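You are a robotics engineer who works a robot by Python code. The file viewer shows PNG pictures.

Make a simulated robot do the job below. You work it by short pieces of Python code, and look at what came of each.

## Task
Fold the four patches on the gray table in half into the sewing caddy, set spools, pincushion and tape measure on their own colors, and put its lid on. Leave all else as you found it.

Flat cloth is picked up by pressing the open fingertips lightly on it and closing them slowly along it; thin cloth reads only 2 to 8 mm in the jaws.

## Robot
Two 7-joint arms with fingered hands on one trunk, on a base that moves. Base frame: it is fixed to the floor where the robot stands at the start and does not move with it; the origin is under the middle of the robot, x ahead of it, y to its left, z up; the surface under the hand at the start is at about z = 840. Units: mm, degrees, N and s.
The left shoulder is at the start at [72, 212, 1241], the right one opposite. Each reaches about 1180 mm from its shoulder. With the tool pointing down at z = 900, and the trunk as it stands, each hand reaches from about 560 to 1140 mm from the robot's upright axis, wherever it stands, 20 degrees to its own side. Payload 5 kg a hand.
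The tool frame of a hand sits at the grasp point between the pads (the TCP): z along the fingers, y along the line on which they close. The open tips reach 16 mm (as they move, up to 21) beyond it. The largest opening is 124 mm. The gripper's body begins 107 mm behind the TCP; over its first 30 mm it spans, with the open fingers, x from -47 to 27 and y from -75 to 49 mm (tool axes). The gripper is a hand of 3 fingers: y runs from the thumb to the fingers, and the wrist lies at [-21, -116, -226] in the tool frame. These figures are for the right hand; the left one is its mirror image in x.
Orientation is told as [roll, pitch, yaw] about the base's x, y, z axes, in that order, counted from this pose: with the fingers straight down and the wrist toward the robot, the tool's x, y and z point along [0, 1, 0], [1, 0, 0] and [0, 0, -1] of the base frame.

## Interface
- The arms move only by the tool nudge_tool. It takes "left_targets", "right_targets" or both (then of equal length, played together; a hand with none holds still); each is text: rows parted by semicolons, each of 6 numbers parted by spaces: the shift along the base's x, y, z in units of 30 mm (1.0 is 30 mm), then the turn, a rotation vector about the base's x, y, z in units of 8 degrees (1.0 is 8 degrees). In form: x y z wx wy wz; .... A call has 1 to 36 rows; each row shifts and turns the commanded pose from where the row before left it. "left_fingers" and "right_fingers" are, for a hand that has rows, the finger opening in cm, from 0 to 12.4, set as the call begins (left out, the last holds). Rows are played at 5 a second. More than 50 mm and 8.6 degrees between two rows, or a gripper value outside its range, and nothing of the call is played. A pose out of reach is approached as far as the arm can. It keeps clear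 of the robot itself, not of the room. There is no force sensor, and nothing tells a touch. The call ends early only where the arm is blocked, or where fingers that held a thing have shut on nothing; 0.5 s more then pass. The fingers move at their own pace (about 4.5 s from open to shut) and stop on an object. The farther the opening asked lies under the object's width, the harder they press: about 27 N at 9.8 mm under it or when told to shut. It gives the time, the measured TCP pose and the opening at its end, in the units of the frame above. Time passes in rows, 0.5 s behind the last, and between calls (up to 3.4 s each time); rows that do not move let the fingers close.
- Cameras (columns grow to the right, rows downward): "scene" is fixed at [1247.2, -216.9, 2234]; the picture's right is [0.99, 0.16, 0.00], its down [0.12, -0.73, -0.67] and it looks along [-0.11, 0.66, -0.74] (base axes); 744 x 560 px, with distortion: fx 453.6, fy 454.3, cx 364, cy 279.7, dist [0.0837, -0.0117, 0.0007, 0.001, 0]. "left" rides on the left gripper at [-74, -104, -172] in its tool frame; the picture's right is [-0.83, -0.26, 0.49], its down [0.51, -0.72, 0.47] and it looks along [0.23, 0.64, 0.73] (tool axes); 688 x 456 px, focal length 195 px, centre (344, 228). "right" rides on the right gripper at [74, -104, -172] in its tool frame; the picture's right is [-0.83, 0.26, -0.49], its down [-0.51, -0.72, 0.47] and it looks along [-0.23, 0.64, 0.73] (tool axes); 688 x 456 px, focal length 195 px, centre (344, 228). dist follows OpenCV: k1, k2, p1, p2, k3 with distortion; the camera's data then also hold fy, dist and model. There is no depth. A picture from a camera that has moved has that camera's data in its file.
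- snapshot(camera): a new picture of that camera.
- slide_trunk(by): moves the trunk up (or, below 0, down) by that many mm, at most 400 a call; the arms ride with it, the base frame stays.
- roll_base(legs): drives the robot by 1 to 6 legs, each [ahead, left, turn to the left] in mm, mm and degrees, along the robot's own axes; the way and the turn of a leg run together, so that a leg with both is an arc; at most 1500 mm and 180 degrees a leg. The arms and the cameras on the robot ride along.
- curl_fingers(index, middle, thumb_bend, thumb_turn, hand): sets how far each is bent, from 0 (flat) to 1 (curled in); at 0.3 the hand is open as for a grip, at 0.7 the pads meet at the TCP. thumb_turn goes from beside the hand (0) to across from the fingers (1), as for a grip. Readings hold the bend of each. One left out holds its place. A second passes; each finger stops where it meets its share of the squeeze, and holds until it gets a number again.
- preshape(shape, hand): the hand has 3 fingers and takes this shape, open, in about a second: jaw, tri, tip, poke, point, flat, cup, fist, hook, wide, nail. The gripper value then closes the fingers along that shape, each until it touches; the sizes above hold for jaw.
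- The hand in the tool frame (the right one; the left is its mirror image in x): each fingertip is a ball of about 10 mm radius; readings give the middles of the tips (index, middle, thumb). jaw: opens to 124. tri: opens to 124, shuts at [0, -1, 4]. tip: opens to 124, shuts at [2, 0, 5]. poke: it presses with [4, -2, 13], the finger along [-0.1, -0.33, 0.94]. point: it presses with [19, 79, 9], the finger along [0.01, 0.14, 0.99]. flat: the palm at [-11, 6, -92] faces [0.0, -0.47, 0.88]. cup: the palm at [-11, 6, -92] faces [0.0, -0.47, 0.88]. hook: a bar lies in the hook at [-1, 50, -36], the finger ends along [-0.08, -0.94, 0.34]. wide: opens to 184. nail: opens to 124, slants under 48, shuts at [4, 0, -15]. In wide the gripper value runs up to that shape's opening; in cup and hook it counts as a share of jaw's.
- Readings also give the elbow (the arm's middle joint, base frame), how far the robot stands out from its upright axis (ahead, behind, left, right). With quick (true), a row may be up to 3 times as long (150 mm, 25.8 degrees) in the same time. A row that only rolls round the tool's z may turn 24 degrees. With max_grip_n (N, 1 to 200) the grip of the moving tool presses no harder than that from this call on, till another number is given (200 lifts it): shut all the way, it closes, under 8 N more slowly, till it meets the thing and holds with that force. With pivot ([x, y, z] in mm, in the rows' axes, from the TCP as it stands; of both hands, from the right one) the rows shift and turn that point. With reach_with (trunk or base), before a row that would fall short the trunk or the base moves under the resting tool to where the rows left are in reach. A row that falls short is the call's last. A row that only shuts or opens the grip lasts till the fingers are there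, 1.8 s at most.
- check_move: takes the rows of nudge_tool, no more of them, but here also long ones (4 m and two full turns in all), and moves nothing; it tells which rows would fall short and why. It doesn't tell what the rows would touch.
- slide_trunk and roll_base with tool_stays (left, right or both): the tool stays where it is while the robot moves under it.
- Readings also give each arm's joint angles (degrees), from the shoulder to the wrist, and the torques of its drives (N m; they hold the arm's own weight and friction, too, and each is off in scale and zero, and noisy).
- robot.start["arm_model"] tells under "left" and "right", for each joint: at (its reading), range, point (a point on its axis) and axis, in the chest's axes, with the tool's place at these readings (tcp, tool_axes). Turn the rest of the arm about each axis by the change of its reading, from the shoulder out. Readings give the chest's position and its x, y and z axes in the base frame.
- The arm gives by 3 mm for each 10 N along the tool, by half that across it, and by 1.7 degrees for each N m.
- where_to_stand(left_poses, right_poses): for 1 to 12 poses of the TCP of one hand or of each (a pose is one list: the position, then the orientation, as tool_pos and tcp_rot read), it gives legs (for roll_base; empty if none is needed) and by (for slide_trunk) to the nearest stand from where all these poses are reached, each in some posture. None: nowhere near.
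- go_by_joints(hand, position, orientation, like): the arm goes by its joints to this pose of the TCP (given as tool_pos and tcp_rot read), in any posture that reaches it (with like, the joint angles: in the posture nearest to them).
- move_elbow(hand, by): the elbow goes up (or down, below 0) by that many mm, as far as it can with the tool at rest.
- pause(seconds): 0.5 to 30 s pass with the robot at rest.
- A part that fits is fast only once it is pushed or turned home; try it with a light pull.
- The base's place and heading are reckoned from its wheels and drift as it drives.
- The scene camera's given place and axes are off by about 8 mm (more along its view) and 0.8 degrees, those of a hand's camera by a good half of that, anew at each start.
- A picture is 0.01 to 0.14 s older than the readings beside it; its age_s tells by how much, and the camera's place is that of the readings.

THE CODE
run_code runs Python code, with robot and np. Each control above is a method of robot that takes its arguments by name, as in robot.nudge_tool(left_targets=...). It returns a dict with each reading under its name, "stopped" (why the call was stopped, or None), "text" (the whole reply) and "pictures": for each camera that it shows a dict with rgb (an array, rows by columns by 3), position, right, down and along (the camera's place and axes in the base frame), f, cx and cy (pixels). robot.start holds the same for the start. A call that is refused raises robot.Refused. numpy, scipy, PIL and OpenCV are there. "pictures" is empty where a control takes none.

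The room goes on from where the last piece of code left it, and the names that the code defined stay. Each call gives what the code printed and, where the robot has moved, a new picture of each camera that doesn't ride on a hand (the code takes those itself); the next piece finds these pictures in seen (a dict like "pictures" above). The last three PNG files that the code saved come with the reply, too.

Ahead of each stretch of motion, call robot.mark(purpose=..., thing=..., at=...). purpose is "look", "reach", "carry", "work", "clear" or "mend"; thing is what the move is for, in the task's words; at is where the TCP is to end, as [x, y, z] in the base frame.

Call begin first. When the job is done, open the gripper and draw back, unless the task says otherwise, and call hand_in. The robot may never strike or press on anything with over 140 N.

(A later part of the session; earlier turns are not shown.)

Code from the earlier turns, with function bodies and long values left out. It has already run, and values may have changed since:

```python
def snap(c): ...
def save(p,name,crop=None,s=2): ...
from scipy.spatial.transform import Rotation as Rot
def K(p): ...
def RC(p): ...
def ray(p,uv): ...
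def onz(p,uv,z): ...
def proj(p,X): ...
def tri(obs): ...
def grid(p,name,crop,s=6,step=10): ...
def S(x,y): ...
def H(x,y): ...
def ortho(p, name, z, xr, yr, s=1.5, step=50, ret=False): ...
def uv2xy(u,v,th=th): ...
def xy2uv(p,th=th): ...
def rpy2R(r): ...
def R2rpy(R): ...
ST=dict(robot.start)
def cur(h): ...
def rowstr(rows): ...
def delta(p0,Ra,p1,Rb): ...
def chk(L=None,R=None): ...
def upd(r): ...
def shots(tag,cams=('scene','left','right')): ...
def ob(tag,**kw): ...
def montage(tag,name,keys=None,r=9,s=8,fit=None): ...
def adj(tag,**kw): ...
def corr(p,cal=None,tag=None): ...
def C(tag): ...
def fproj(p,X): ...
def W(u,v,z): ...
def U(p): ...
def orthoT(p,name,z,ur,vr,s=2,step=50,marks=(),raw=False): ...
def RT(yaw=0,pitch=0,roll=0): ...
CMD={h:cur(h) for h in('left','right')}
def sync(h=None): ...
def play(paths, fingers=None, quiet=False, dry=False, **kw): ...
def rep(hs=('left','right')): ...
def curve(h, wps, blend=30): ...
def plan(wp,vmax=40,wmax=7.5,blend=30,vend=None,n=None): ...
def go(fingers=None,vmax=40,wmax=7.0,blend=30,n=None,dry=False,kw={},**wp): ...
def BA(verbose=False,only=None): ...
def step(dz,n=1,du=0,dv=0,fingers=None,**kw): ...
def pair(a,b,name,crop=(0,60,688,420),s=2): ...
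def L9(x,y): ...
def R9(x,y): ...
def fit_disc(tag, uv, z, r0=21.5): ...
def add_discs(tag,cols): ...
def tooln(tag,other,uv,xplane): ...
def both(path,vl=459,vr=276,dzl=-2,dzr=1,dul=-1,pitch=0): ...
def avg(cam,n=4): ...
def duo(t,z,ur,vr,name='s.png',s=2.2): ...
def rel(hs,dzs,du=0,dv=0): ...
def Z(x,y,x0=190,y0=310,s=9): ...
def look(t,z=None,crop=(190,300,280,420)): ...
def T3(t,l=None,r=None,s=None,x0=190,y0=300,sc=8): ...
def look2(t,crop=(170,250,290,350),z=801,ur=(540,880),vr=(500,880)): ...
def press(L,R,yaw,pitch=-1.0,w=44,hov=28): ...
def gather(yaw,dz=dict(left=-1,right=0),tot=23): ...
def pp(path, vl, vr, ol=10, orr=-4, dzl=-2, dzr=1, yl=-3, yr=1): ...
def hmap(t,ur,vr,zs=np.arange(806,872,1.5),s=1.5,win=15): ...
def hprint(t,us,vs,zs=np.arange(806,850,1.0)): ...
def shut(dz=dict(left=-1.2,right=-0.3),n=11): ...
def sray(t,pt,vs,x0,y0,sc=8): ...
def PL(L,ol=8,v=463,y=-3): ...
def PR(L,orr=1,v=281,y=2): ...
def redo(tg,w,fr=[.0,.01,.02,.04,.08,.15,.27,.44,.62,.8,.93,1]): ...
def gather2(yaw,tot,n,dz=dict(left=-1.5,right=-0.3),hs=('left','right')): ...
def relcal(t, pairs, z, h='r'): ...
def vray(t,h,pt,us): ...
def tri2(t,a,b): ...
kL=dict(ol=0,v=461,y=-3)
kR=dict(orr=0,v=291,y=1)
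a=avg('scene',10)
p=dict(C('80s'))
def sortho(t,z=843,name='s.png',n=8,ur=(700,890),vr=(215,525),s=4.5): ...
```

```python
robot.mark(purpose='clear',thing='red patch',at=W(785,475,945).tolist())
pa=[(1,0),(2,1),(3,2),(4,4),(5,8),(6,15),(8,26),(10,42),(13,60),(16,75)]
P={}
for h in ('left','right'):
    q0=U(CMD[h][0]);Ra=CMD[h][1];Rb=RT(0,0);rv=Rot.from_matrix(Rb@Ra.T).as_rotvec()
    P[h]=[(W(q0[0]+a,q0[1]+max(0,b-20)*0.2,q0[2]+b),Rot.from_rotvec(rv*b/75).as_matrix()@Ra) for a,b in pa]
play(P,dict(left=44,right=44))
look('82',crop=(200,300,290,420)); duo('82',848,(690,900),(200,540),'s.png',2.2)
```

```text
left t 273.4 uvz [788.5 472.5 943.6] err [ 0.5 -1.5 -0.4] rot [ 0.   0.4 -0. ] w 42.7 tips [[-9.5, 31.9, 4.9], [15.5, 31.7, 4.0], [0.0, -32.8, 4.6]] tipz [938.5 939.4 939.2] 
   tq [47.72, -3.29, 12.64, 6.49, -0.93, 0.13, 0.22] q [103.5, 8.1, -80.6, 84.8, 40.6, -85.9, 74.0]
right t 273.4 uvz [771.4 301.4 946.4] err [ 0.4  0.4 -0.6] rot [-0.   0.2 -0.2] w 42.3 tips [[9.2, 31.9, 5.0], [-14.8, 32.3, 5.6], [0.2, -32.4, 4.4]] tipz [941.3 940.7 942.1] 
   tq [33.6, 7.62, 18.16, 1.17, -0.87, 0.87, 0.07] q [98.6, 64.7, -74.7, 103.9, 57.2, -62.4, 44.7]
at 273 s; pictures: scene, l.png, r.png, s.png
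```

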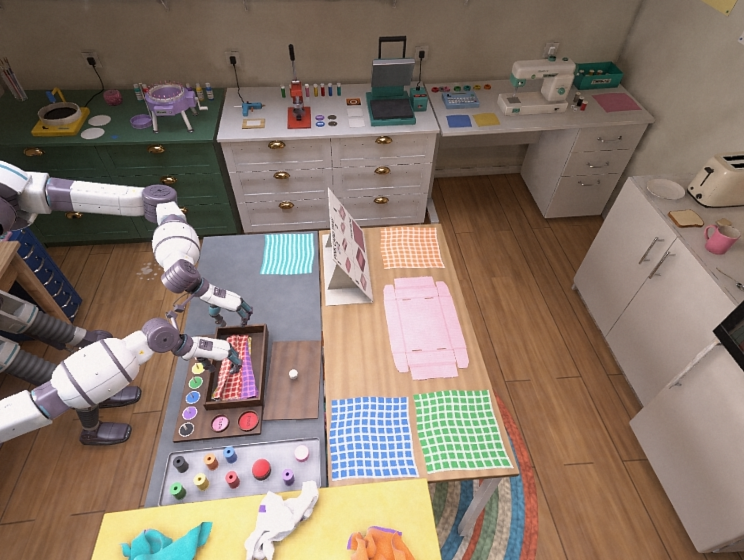

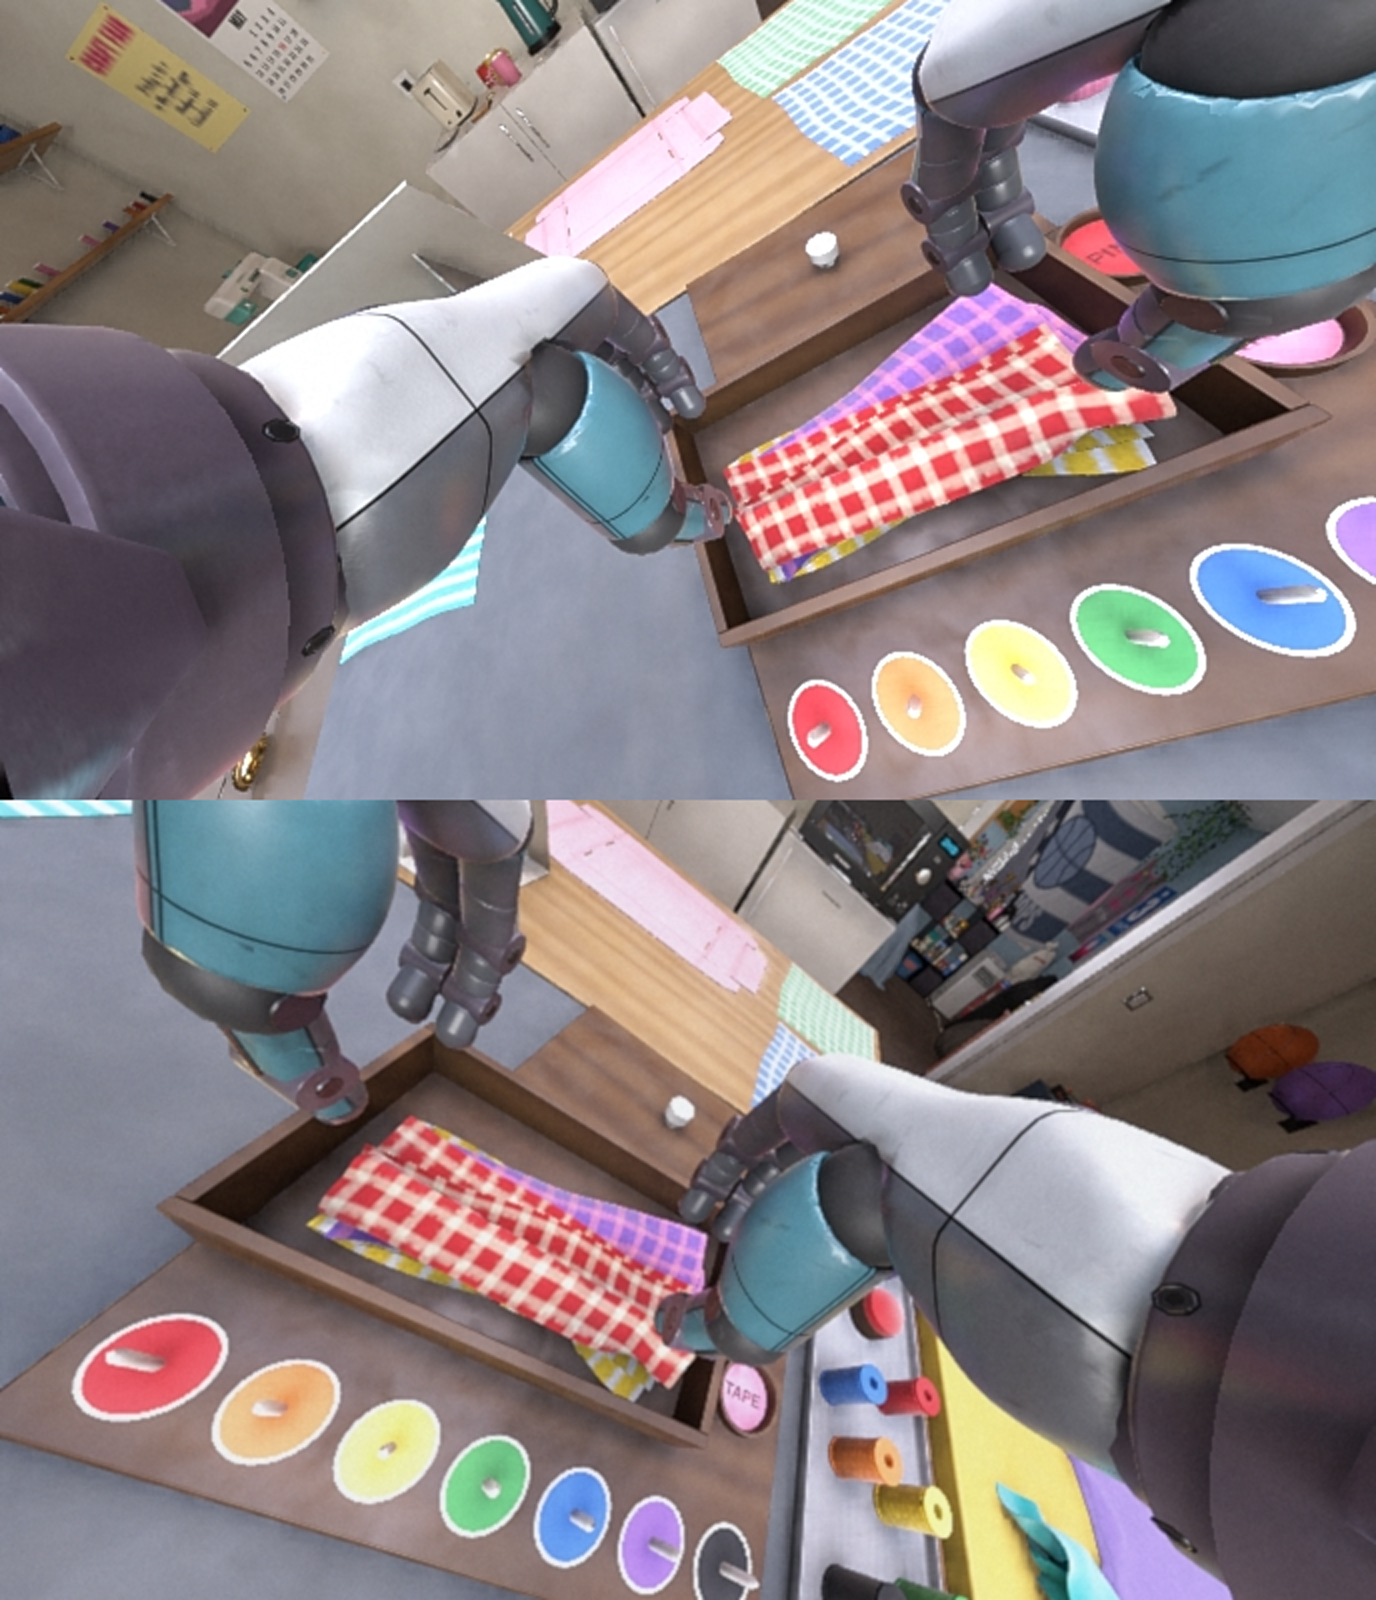

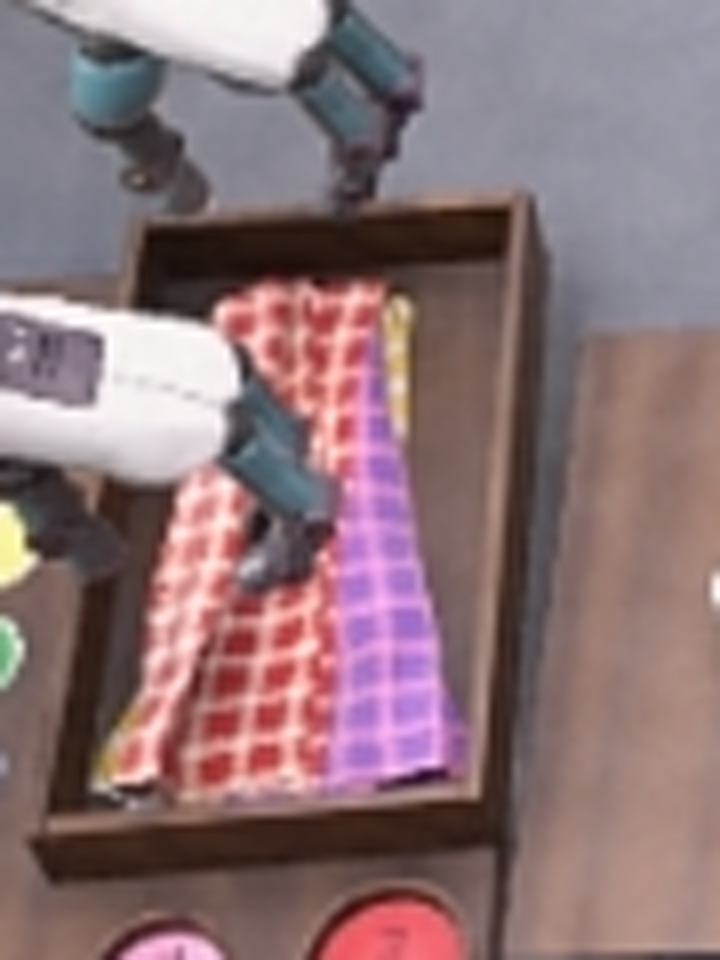

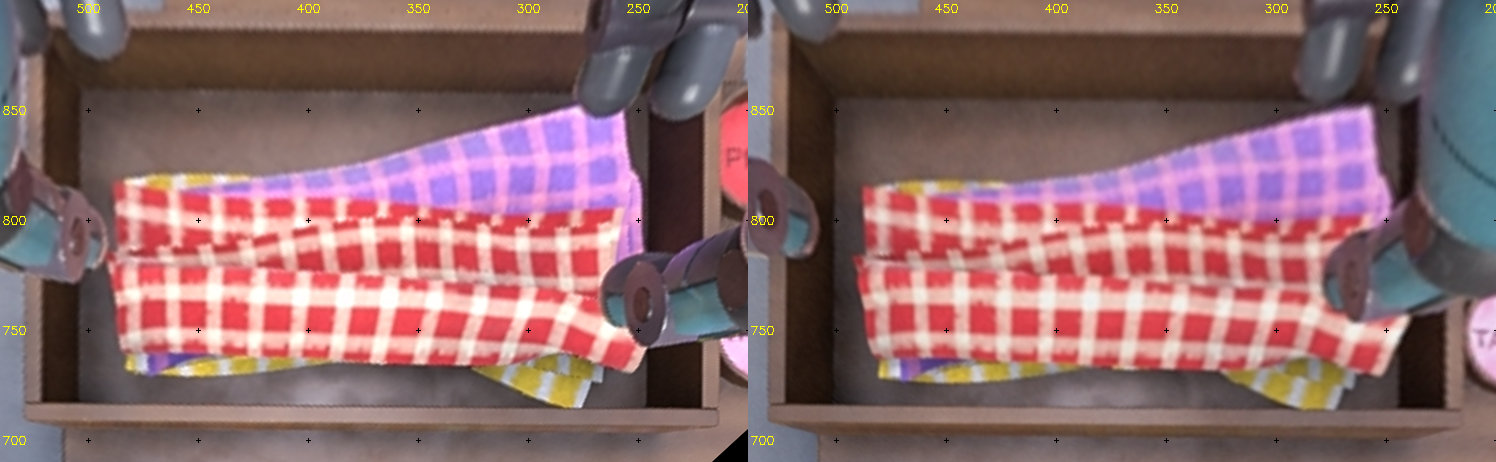

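```python
hprint('82',[735,742,750,758,766,774,782,790,798,806,814],[475,450,425,400,375,350,325,300,280],np.arange(822,890,1.0))
sortho('82',name='r.png')
save(avg('right',4),'s.png',(145,175,265,265),11)
save(avg('left',4),'l.png',(350,240,450,340),11)
```

```text
475  450  425  400  375  350  325  300  280
 735:  822    .  823  822  862  847  844  822  822
 742:  886  847  841  839  837  839  835  835  822
 750:  823  828  844  842  843  833  851  846  850
 758:  844  843  849  848  849  845  848  860  853
 766:  840  840  858  853  851  848  826  848  830
 774:  847  842  841  848  828  827  827  822    .
 782:  885    .    .  850  846  840  836  839  839
 790:  887  837  826  834  839  832  838  831  831
 798:  843  839  853  828  826  828  822  831  830
 806:  889  840  822  840  852  852  822  843  841
 814:  876  838  834  887  839  836  850  828  830
at 273 s; pictures: r.png, s.png, l.png
```

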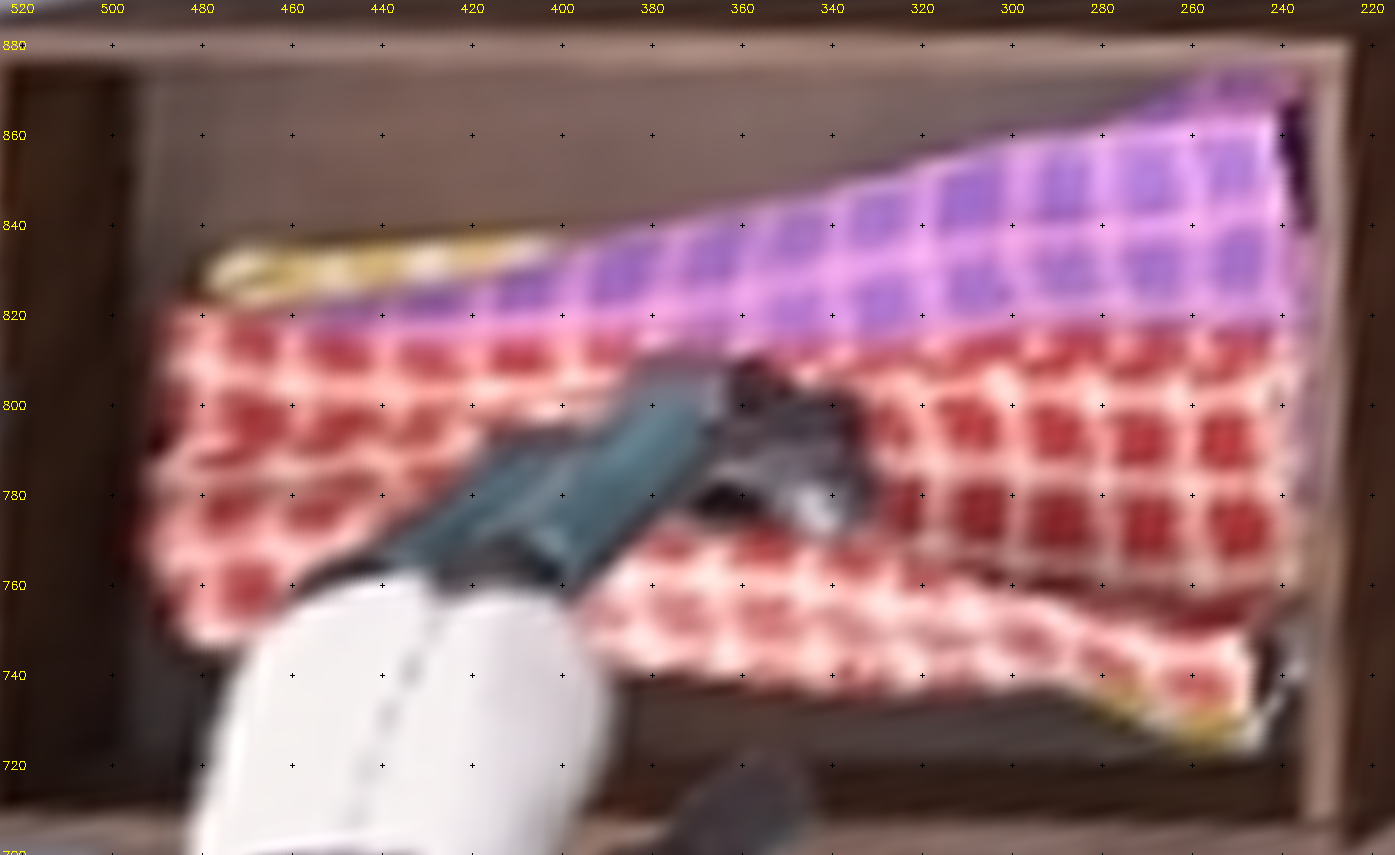

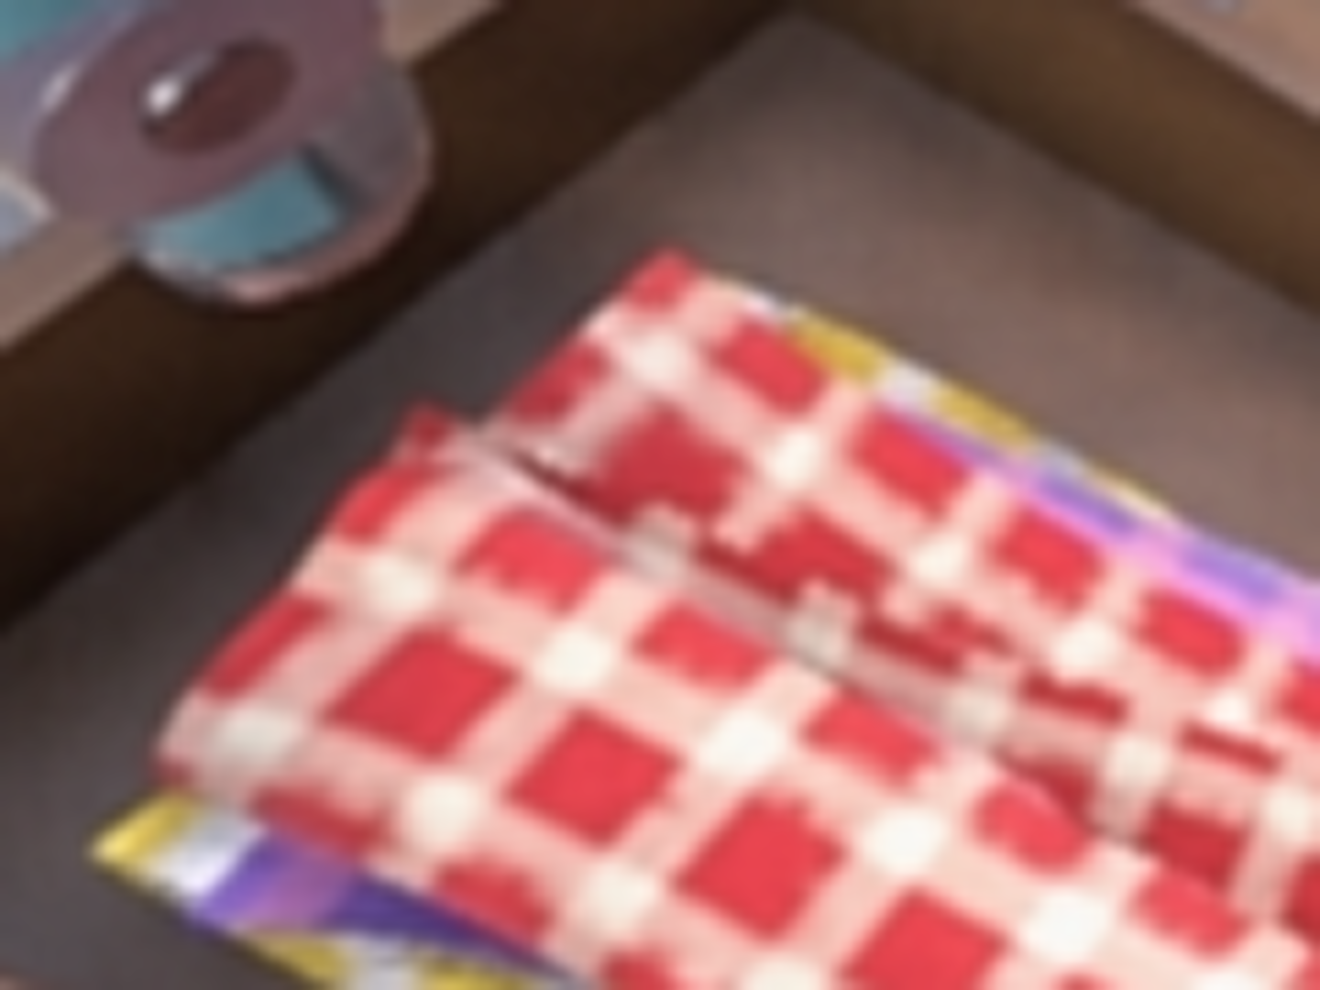

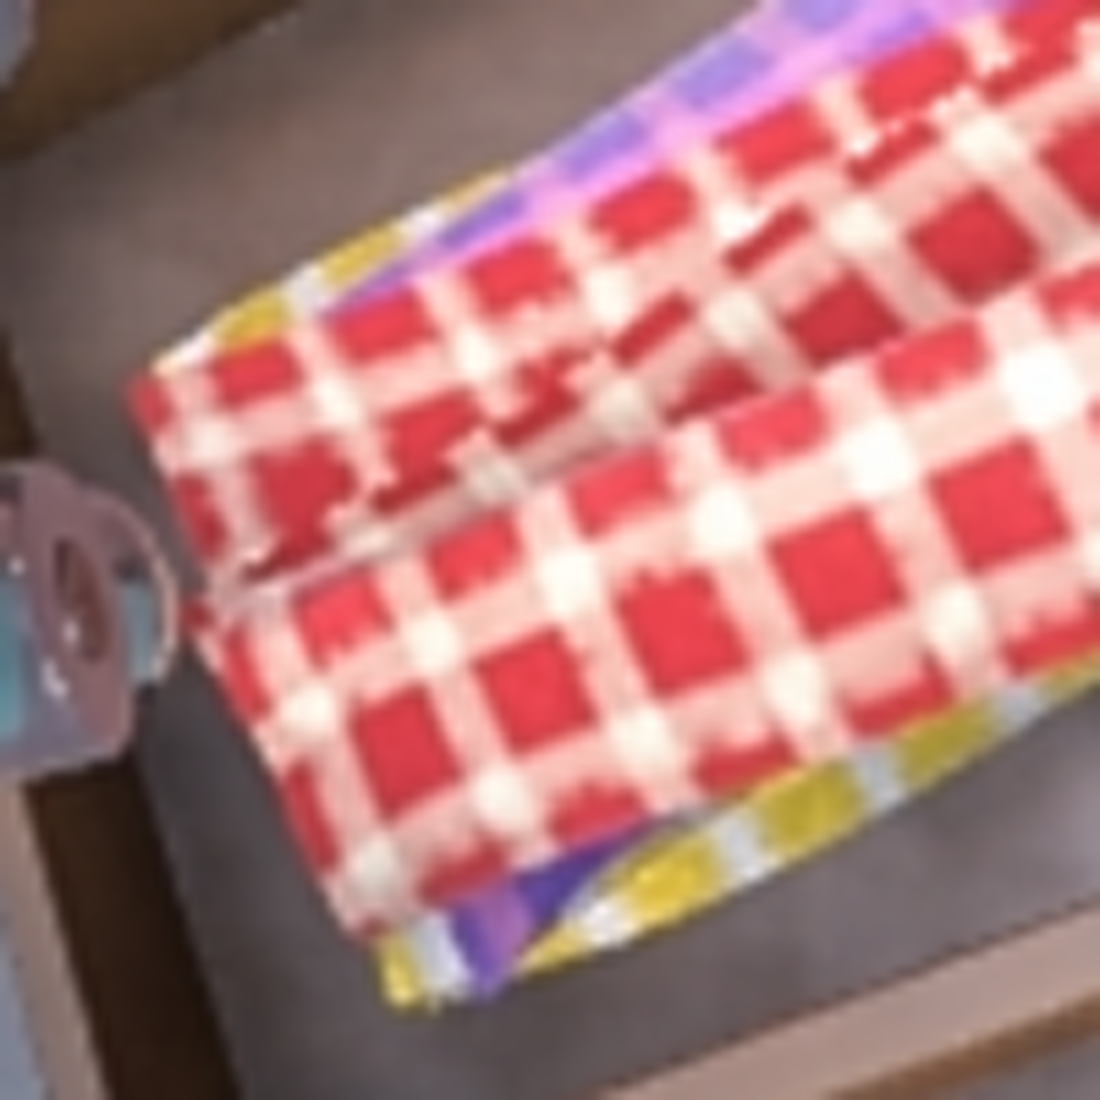

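```python
rep()
Lc=lambda x,y:Z(x,y,350,240,11);Rc=lambda x,y:Z(x,y,145,175,11)
M=dict(Ncorner=((132,385),(672,250)),Fcorner=((190,600),(425,408)),N1c1=((205,440),(655,360)),N1c2=((340,400),(800,460)),N1c3=((480,350),(940,555)),N1c4=((605,290),(1090,645)),
 F1c2=((365,550),(655,555)),F1c3=((495,480),(820,625)),F1c4=((620,410),(975,710)),F1c5=((740,320),(1135,770)),F1c6=((860,225),(1290,815)),
 A1=((310,710),(400,585)),A2=((432,645),(570,655)),A3=((565,580),(740,740)),A4=((720,515),(905,840)),A5=((880,455),(1070,925)),B1=((375,875),(250,740)),B2=((505,800),(440,810)),B3=((645,745),(615,900)),yel=((395,1005),(92,850)))
for k,(a,b) in M.items(): print(k,*tri2('82',Lc(*a),Rc(*b)))
print('box NL',T3('82',l=(722,645),r=(158,1208)),'reddisc',T3('82',l=(827,731),r=(152,1366)))
```

```text
left t 273.4 uvz [788.5 472.5 943.6] err [ 0.5 -1.5 -0.4] rot [ 0.   0.4 -0. ] w 42.7 tips [[-9.5, 31.9, 4.9], [15.5, 31.7, 4.0], [0.0, -32.8, 4.6]] tipz [938.5 939.4 939.2] 
   tq [47.72, -3.29, 12.64, 6.49, -0.93, 0.13, 0.22] q [103.5, 8.1, -80.6, 84.8, 40.6, -85.9, 74.0]
right t 273.4 uvz [771.4 301.4 946.4] err [ 0.4  0.4 -0.6] rot [-0.   0.2 -0.2] w 42.3 tips [[9.2, 31.9, 5.0], [-14.8, 32.3, 5.6], [0.2, -32.4, 4.4]] tipz [941.3 940.7 942.1] 
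   tq [33.6, 7.62, 18.16, 1.17, -0.87, 0.87, 0.07] q [98.6, 64.7, -74.7, 103.9, 57.2, -62.4, 44.7]
Ncorner [819.2 489.5 842.3] [[-0.0, 0.4], [0.5, -0.2]]
Fcorner [781.9 488.4 854.6] [[-0.0, 1.0], [1.3, -0.5]]
N1c1 [810.3 485.  832.9] [[-0.0, 0.7], [0.9, -0.4]]
N1c2 [804.1 462.6 839.4] [[-0.0, 0.5], [0.6, -0.3]]
N1c3 [797.7 440.8 848.2] [[0.0, 0.7], [0.7, -0.4]]
N1c4 [804.4 424.  831.4] [[0.0, 0.6], [0.6, -0.3]]
F1c2 [785.7 468.  835.9] [[-0.0, 0.1], [0.1, -0.0]]
F1c3 [782.5 446.  847.4] [[-0.0, 0.1], [0.1, -0.0]]
F1c4 [787.6 429.2 835.2] [[-0.0, 0.4], [0.4, -0.2]]
F1c5 [792.7 410.3 830.6] [[0.0, 0.7], [0.7, -0.4]]
F1c6 [795.2 390.9 834.9] [[0.0, 0.8], [0.8, -0.4]]
A1 [767.  481.3 843.4] [[-0.0, 0.6], [0.7, -0.3]]
A2 [765.7 461.5 850.8] [[-0.0, 0.6], [0.7, -0.3]]
A3 [766.7 443.5 848.4] [[0.0, 0.6], [0.7, -0.3]]
A4 [765.9 423.4 847.1] [[0.1, 1.0], [1.0, -0.6]]
A5 [763.9 403.3 850.5] [[0.0, 0.6], [0.6, -0.3]]
B1 [748.  483.2 835.4] [[-0.0, 0.5], [0.6, -0.3]]
B2 [748.1 462.5 842.3] [[0.0, 0.6], [0.8, -0.4]]
B3 [748.5 444.7 838.2] [[0.0, 0.5], [0.6, -0.3]]
yel [735.6 490.9 821.8] [[0.0, 0.9], [1.2, -0.5]]
box NL (array([708.8, 525.7, 854. ]), [[-0.1, 1.1], [1.8, -0.6]]) reddisc (array([655.3, 490.4, 821.4]), [[0.0, 0.6], [0.9, -0.5]])
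at 273 s; pictures: none, as the robot has not moved
```

```python
robot.mark(purpose='mend',thing='red patch',at=W(792,450,878).tolist())
r=upd(robot.preshape(shape='poke',hand='left'));print(r['stopped']);rep(['left'])
tip=np.array(ST['left_fingertips'])[0];Rk=RT(0,0)
def poke_at(u,v,zb,R=Rk): return (W(u,v,zb+10)-R@tip,R)
print(U(poke_at(790,455,862)[0]))
```

```text
None
left t 275.0 uvz [788.6 471.9 943.8] err [ 0.6 -2.1 -0.2] rot [0.1 0.  0. ] w 0.0 tips [[-4.7, -3.5, 1.7], [12.6, -3.4, -55.1], [-23.0, 6.1, -44.0]] tipz [942.1 998.9 987.8] 
   tq [48.11, -2.82, 12.8, 4.87, -1.0, 0.09, 0.18] q [103.5, 8.1, -80.7, 85.0, 40.2, -85.8, 74.2]
[793.5 459.7 873.7]
at 275 s; pictures: scene
```

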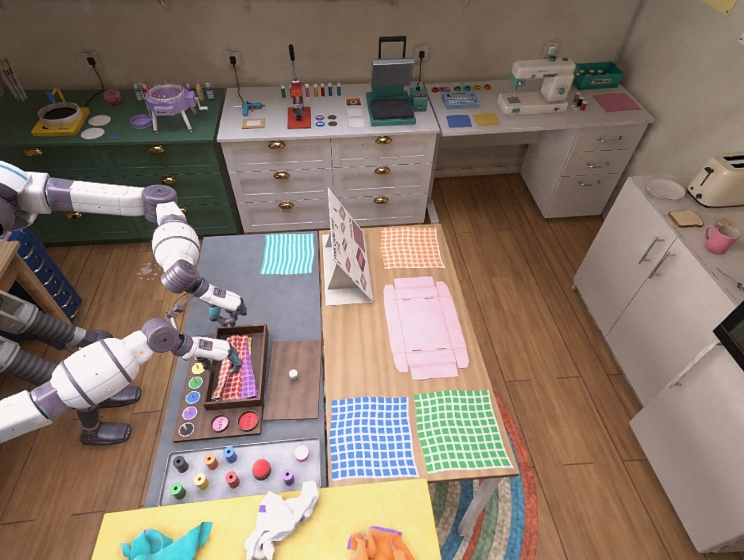

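```python
go(left=[(W(794,470,900),Rk),poke_at(790,456,855)],vmax=22,blend=12)
look('83',crop=(200,300,290,420))
save(avg('left',4),'s.png',(320,190,440,290),11)
save(avg('right',4),'r.png',(145,175,265,265),11)
```

```text
left t 276.7 uvz [794.6 459.  867.2] err [ 1.1 -1.7  0.5] rot [ 0.1  0.1 -0. ] w 0.0 tips [[-4.4, 2.2, 5.0], [13.2, -4.6, -57.1], [-8.1, -4.6, -48.9]] tipz [862.2 924.3 916.1] 
   tq [47.15, -4.09, 12.1, 7.36, -1.1, 0.09, 0.25] q [99.2, 6.1, -83.7, 80.2, 36.1, -80.6, 75.3]
at 277 s; pictures: scene, l.png, s.png, r.png
```

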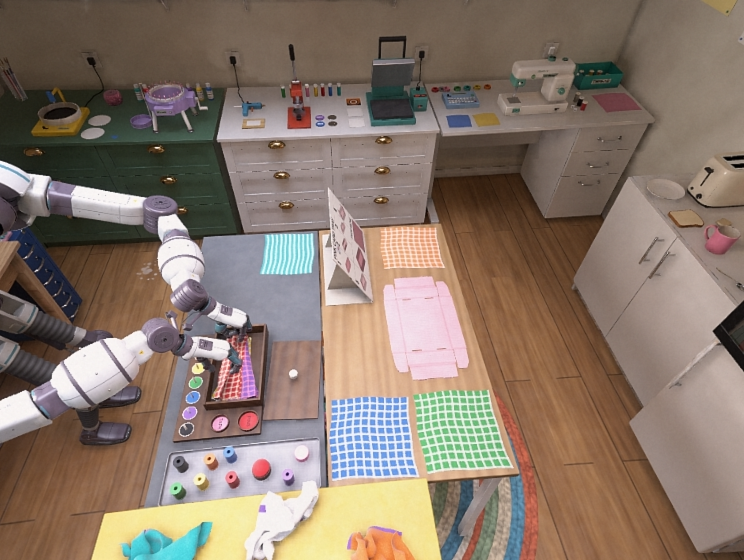

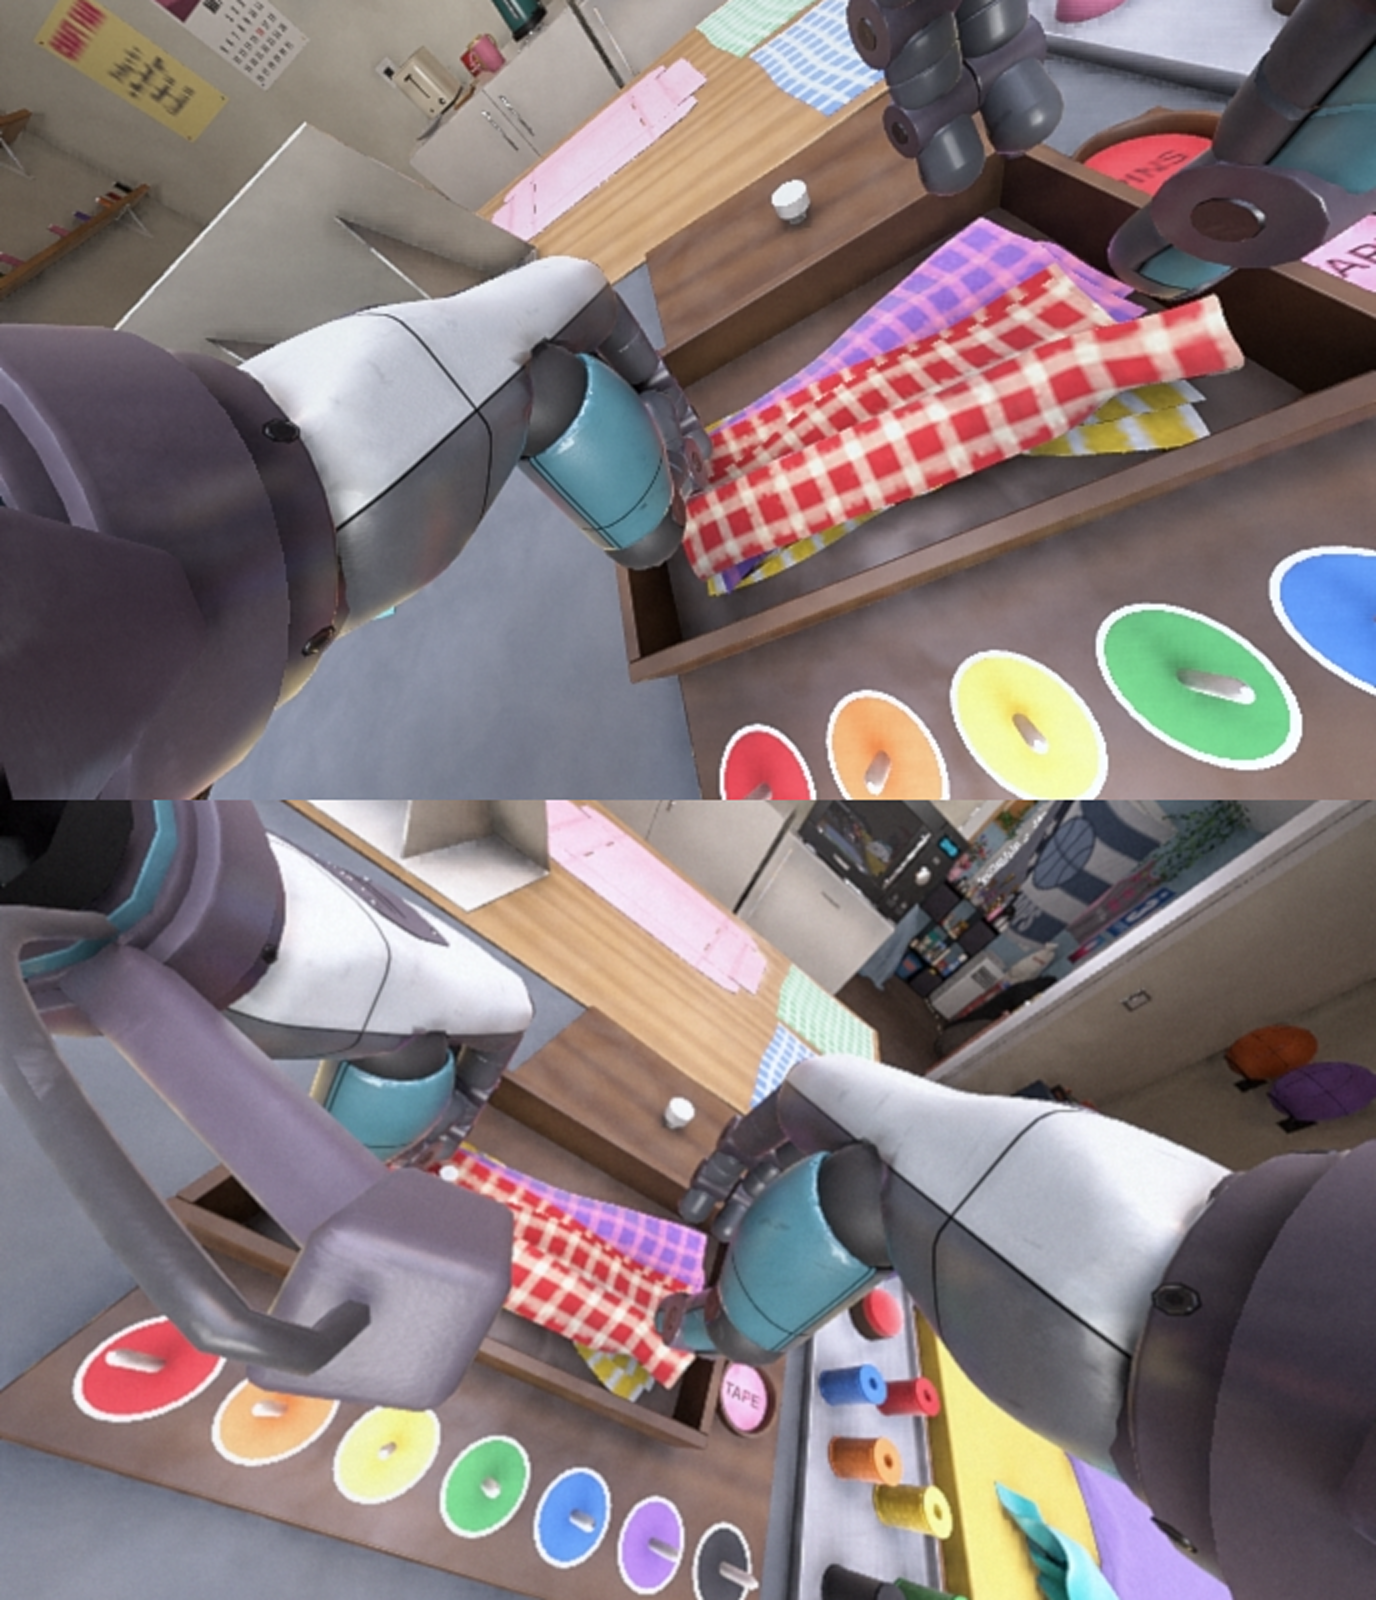

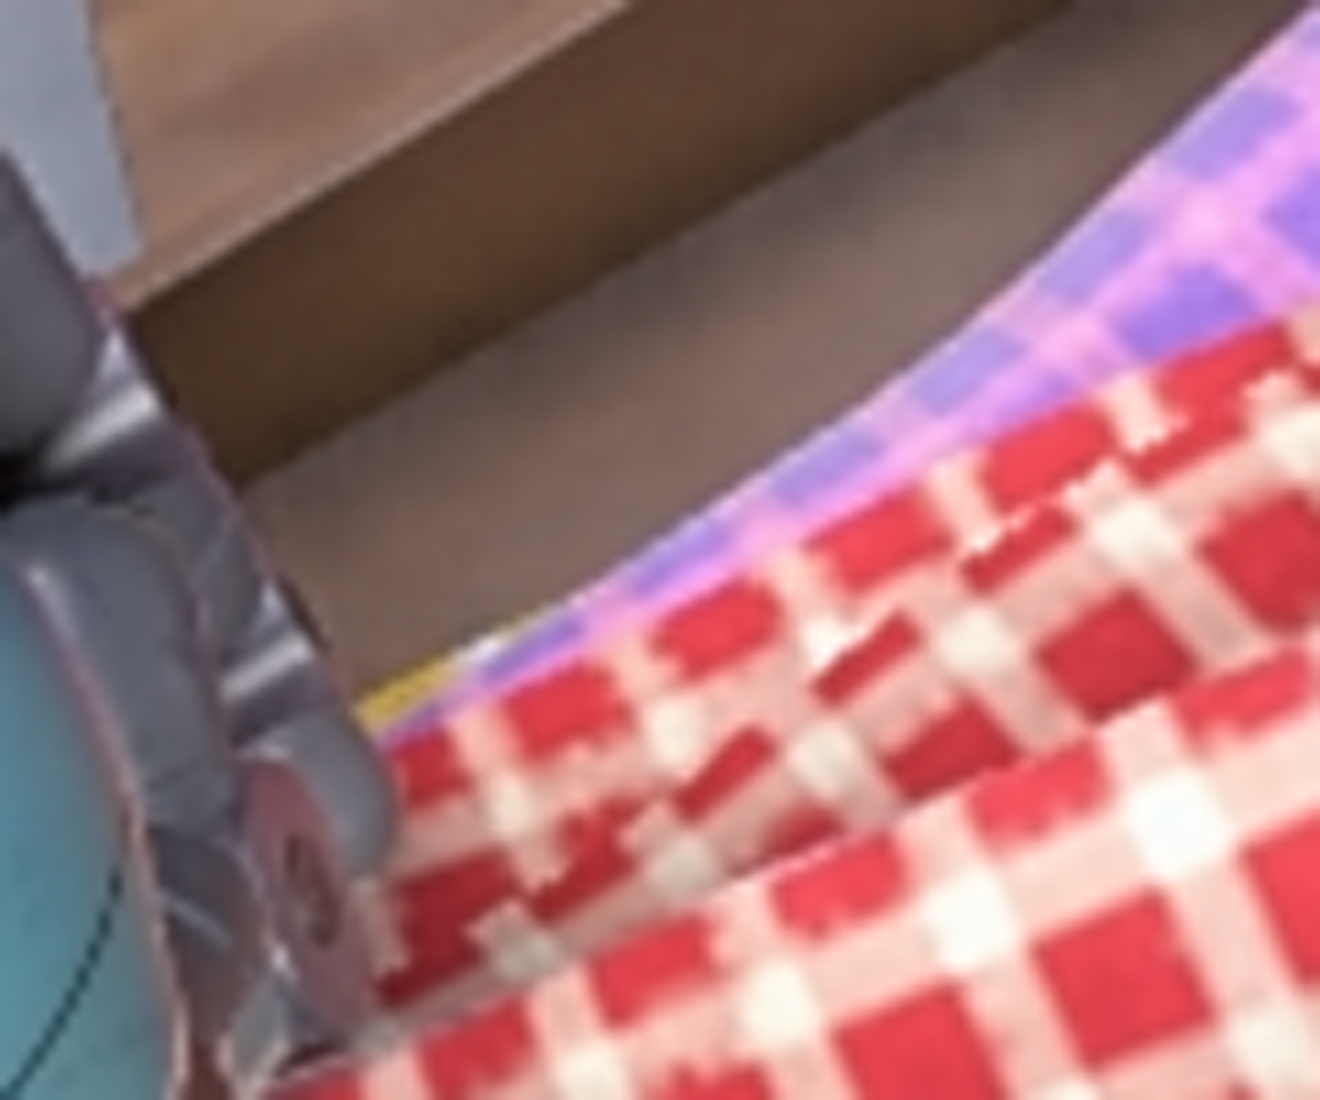

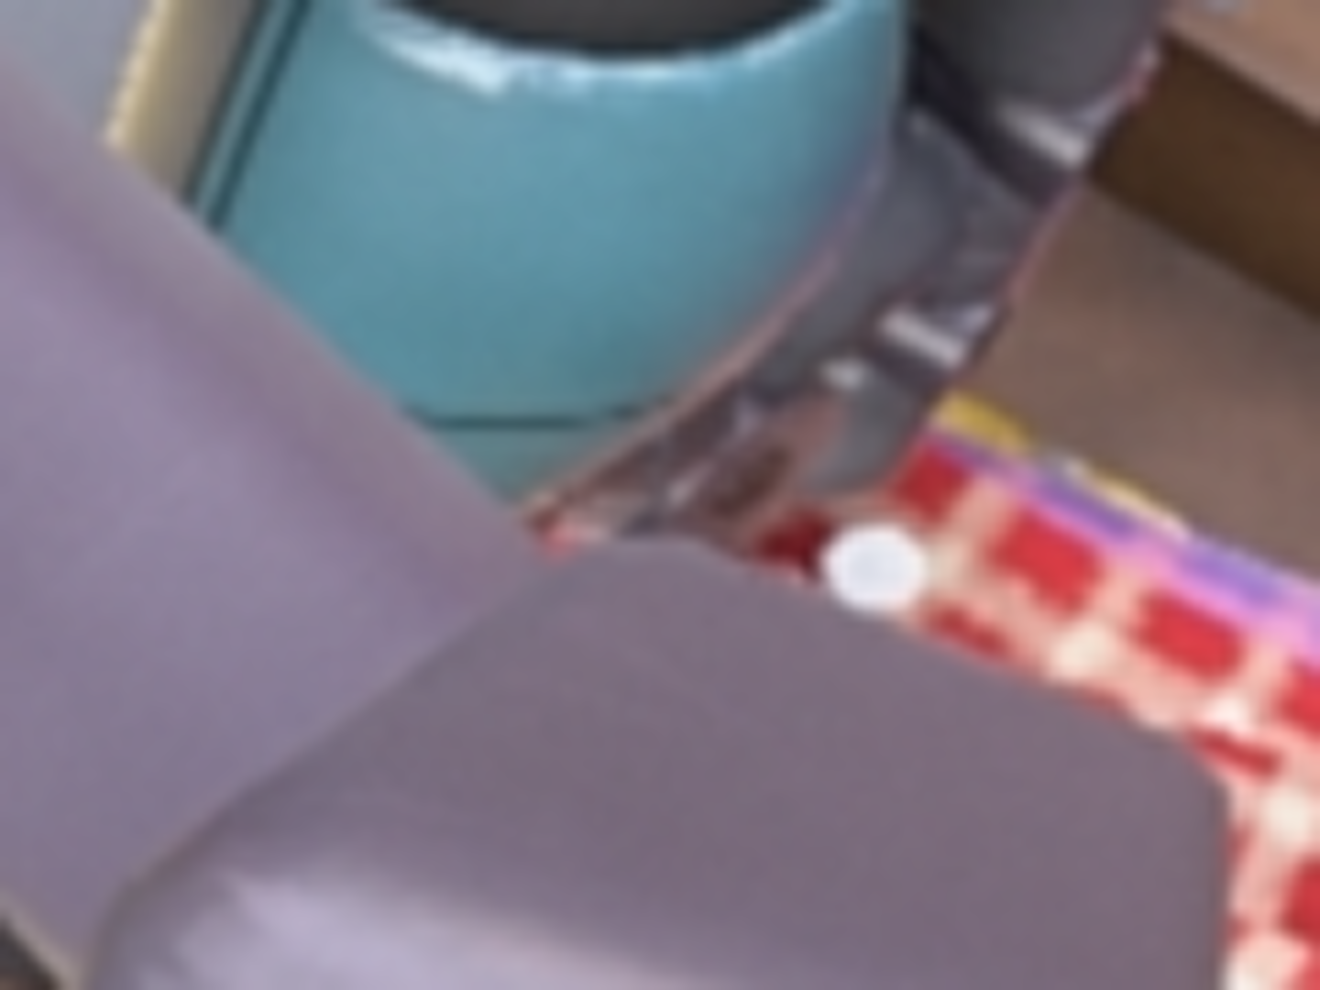

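```python
L3=lambda x,y:Z(x,y,320,190,11)
M3=dict(N1c3=(510,810),N1c4=(680,735),F1c3=(525,950),F1c4=(680,865),F1c5=(830,765),F1c6=(975,645),A3=(600,1072),A4=(785,1000),A5=(975,920))
for k,b in M3.items():
    X,e=tri([(C('82l'),Lc(*M[k][0])),(C('83l'),L3(*b))]);X2,e2=tri([(C('82l'),Lc(*M[k][0])),(C('83l'),L3(*b)),(C('82r'),Rc(*M[k][1]))])
    print(k,np.round(U(X),1),np.round(np.abs(e).max(),1),np.round(U(X2),1))
tip=np.array(ST['left_fingertips'])[0];pq,Rq=cur('left');print('tip',U(pq+Rq@tip))
print('rim NL',U(tri([(C('82l'),L9(722,645)),(C('83l'),L9(635,682))])[0]))
```

```text
N1c3 [802.3 442.3 838. ] 0.6 [800.4 442.  841.6]
N1c4 [809.2 424.6 821.5] 0.3 [806.4 424.4 826.8]
F1c3 [787.  447.6 836.1] 0.3 [785.4 447.1 840.1]
F1c4 [789.1 429.  833. ] 0.2 [787.6 428.8 835.7]
F1c5 [794.9 410.2 826.6] 0.3 [792.7 410.2 830.5]
F1c6 [798.9 390.5 827.9] 0.3 [795.5 390.9 834.3]
A3 [771.9 445.  834.9] 0.3 [769.2 444.3 841.4]
A4 [770.2 423.9 836. ] 0.2 [767.1 423.5 843.6]
A5 [767.1 403.2 841.4] 0.3 [764.6 403.3 848.1]
tip [796.8 454.6 862.2]
rim NL [709.1 526.3 851.6]
at 277 s; pictures: none, as the robot has not moved
```

```python
def poke_at(u,v,zb,R=Rk): return (W(u-1,v+1.5,zb+10)-R@tip,R)
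robot.mark(purpose='mend',thing='red patch',at=poke_at(800,449,832.5)[0].tolist())
play({'left':[poke_at(*p) for p in [(795,453,847),(792,451,841),(788,449,837),(785.5,449,834),(785.5,449,832.5),(788,449,832.5),(792,449,832.5),(796,449,832.5),(800,449,832.5)]]})
look('84',crop=(200,300,290,420))
save(avg('left',4),'s.png',(320,190,440,310),9)
```

```text
left t 278.9 uvz [797.8 453.4 847.3] err [ 1.  -1.5 -0.2] rot [ 0.1  0.1 -0.1] w 0.0 tips [[-5.0, 1.3, 4.0], [13.2, -4.6, -57.1], [-9.0, -5.5, -50.2]] tipz [843.3 904.4 897.5] 
   tq [48.29, -5.04, 12.02, 7.46, -1.05, -0.02, 0.21] q [98.1, 5.1, -84.6, 78.0, 35.3, -78.8, 75.5]
at 279 s; pictures: scene, l.png, r.png, s.png
```

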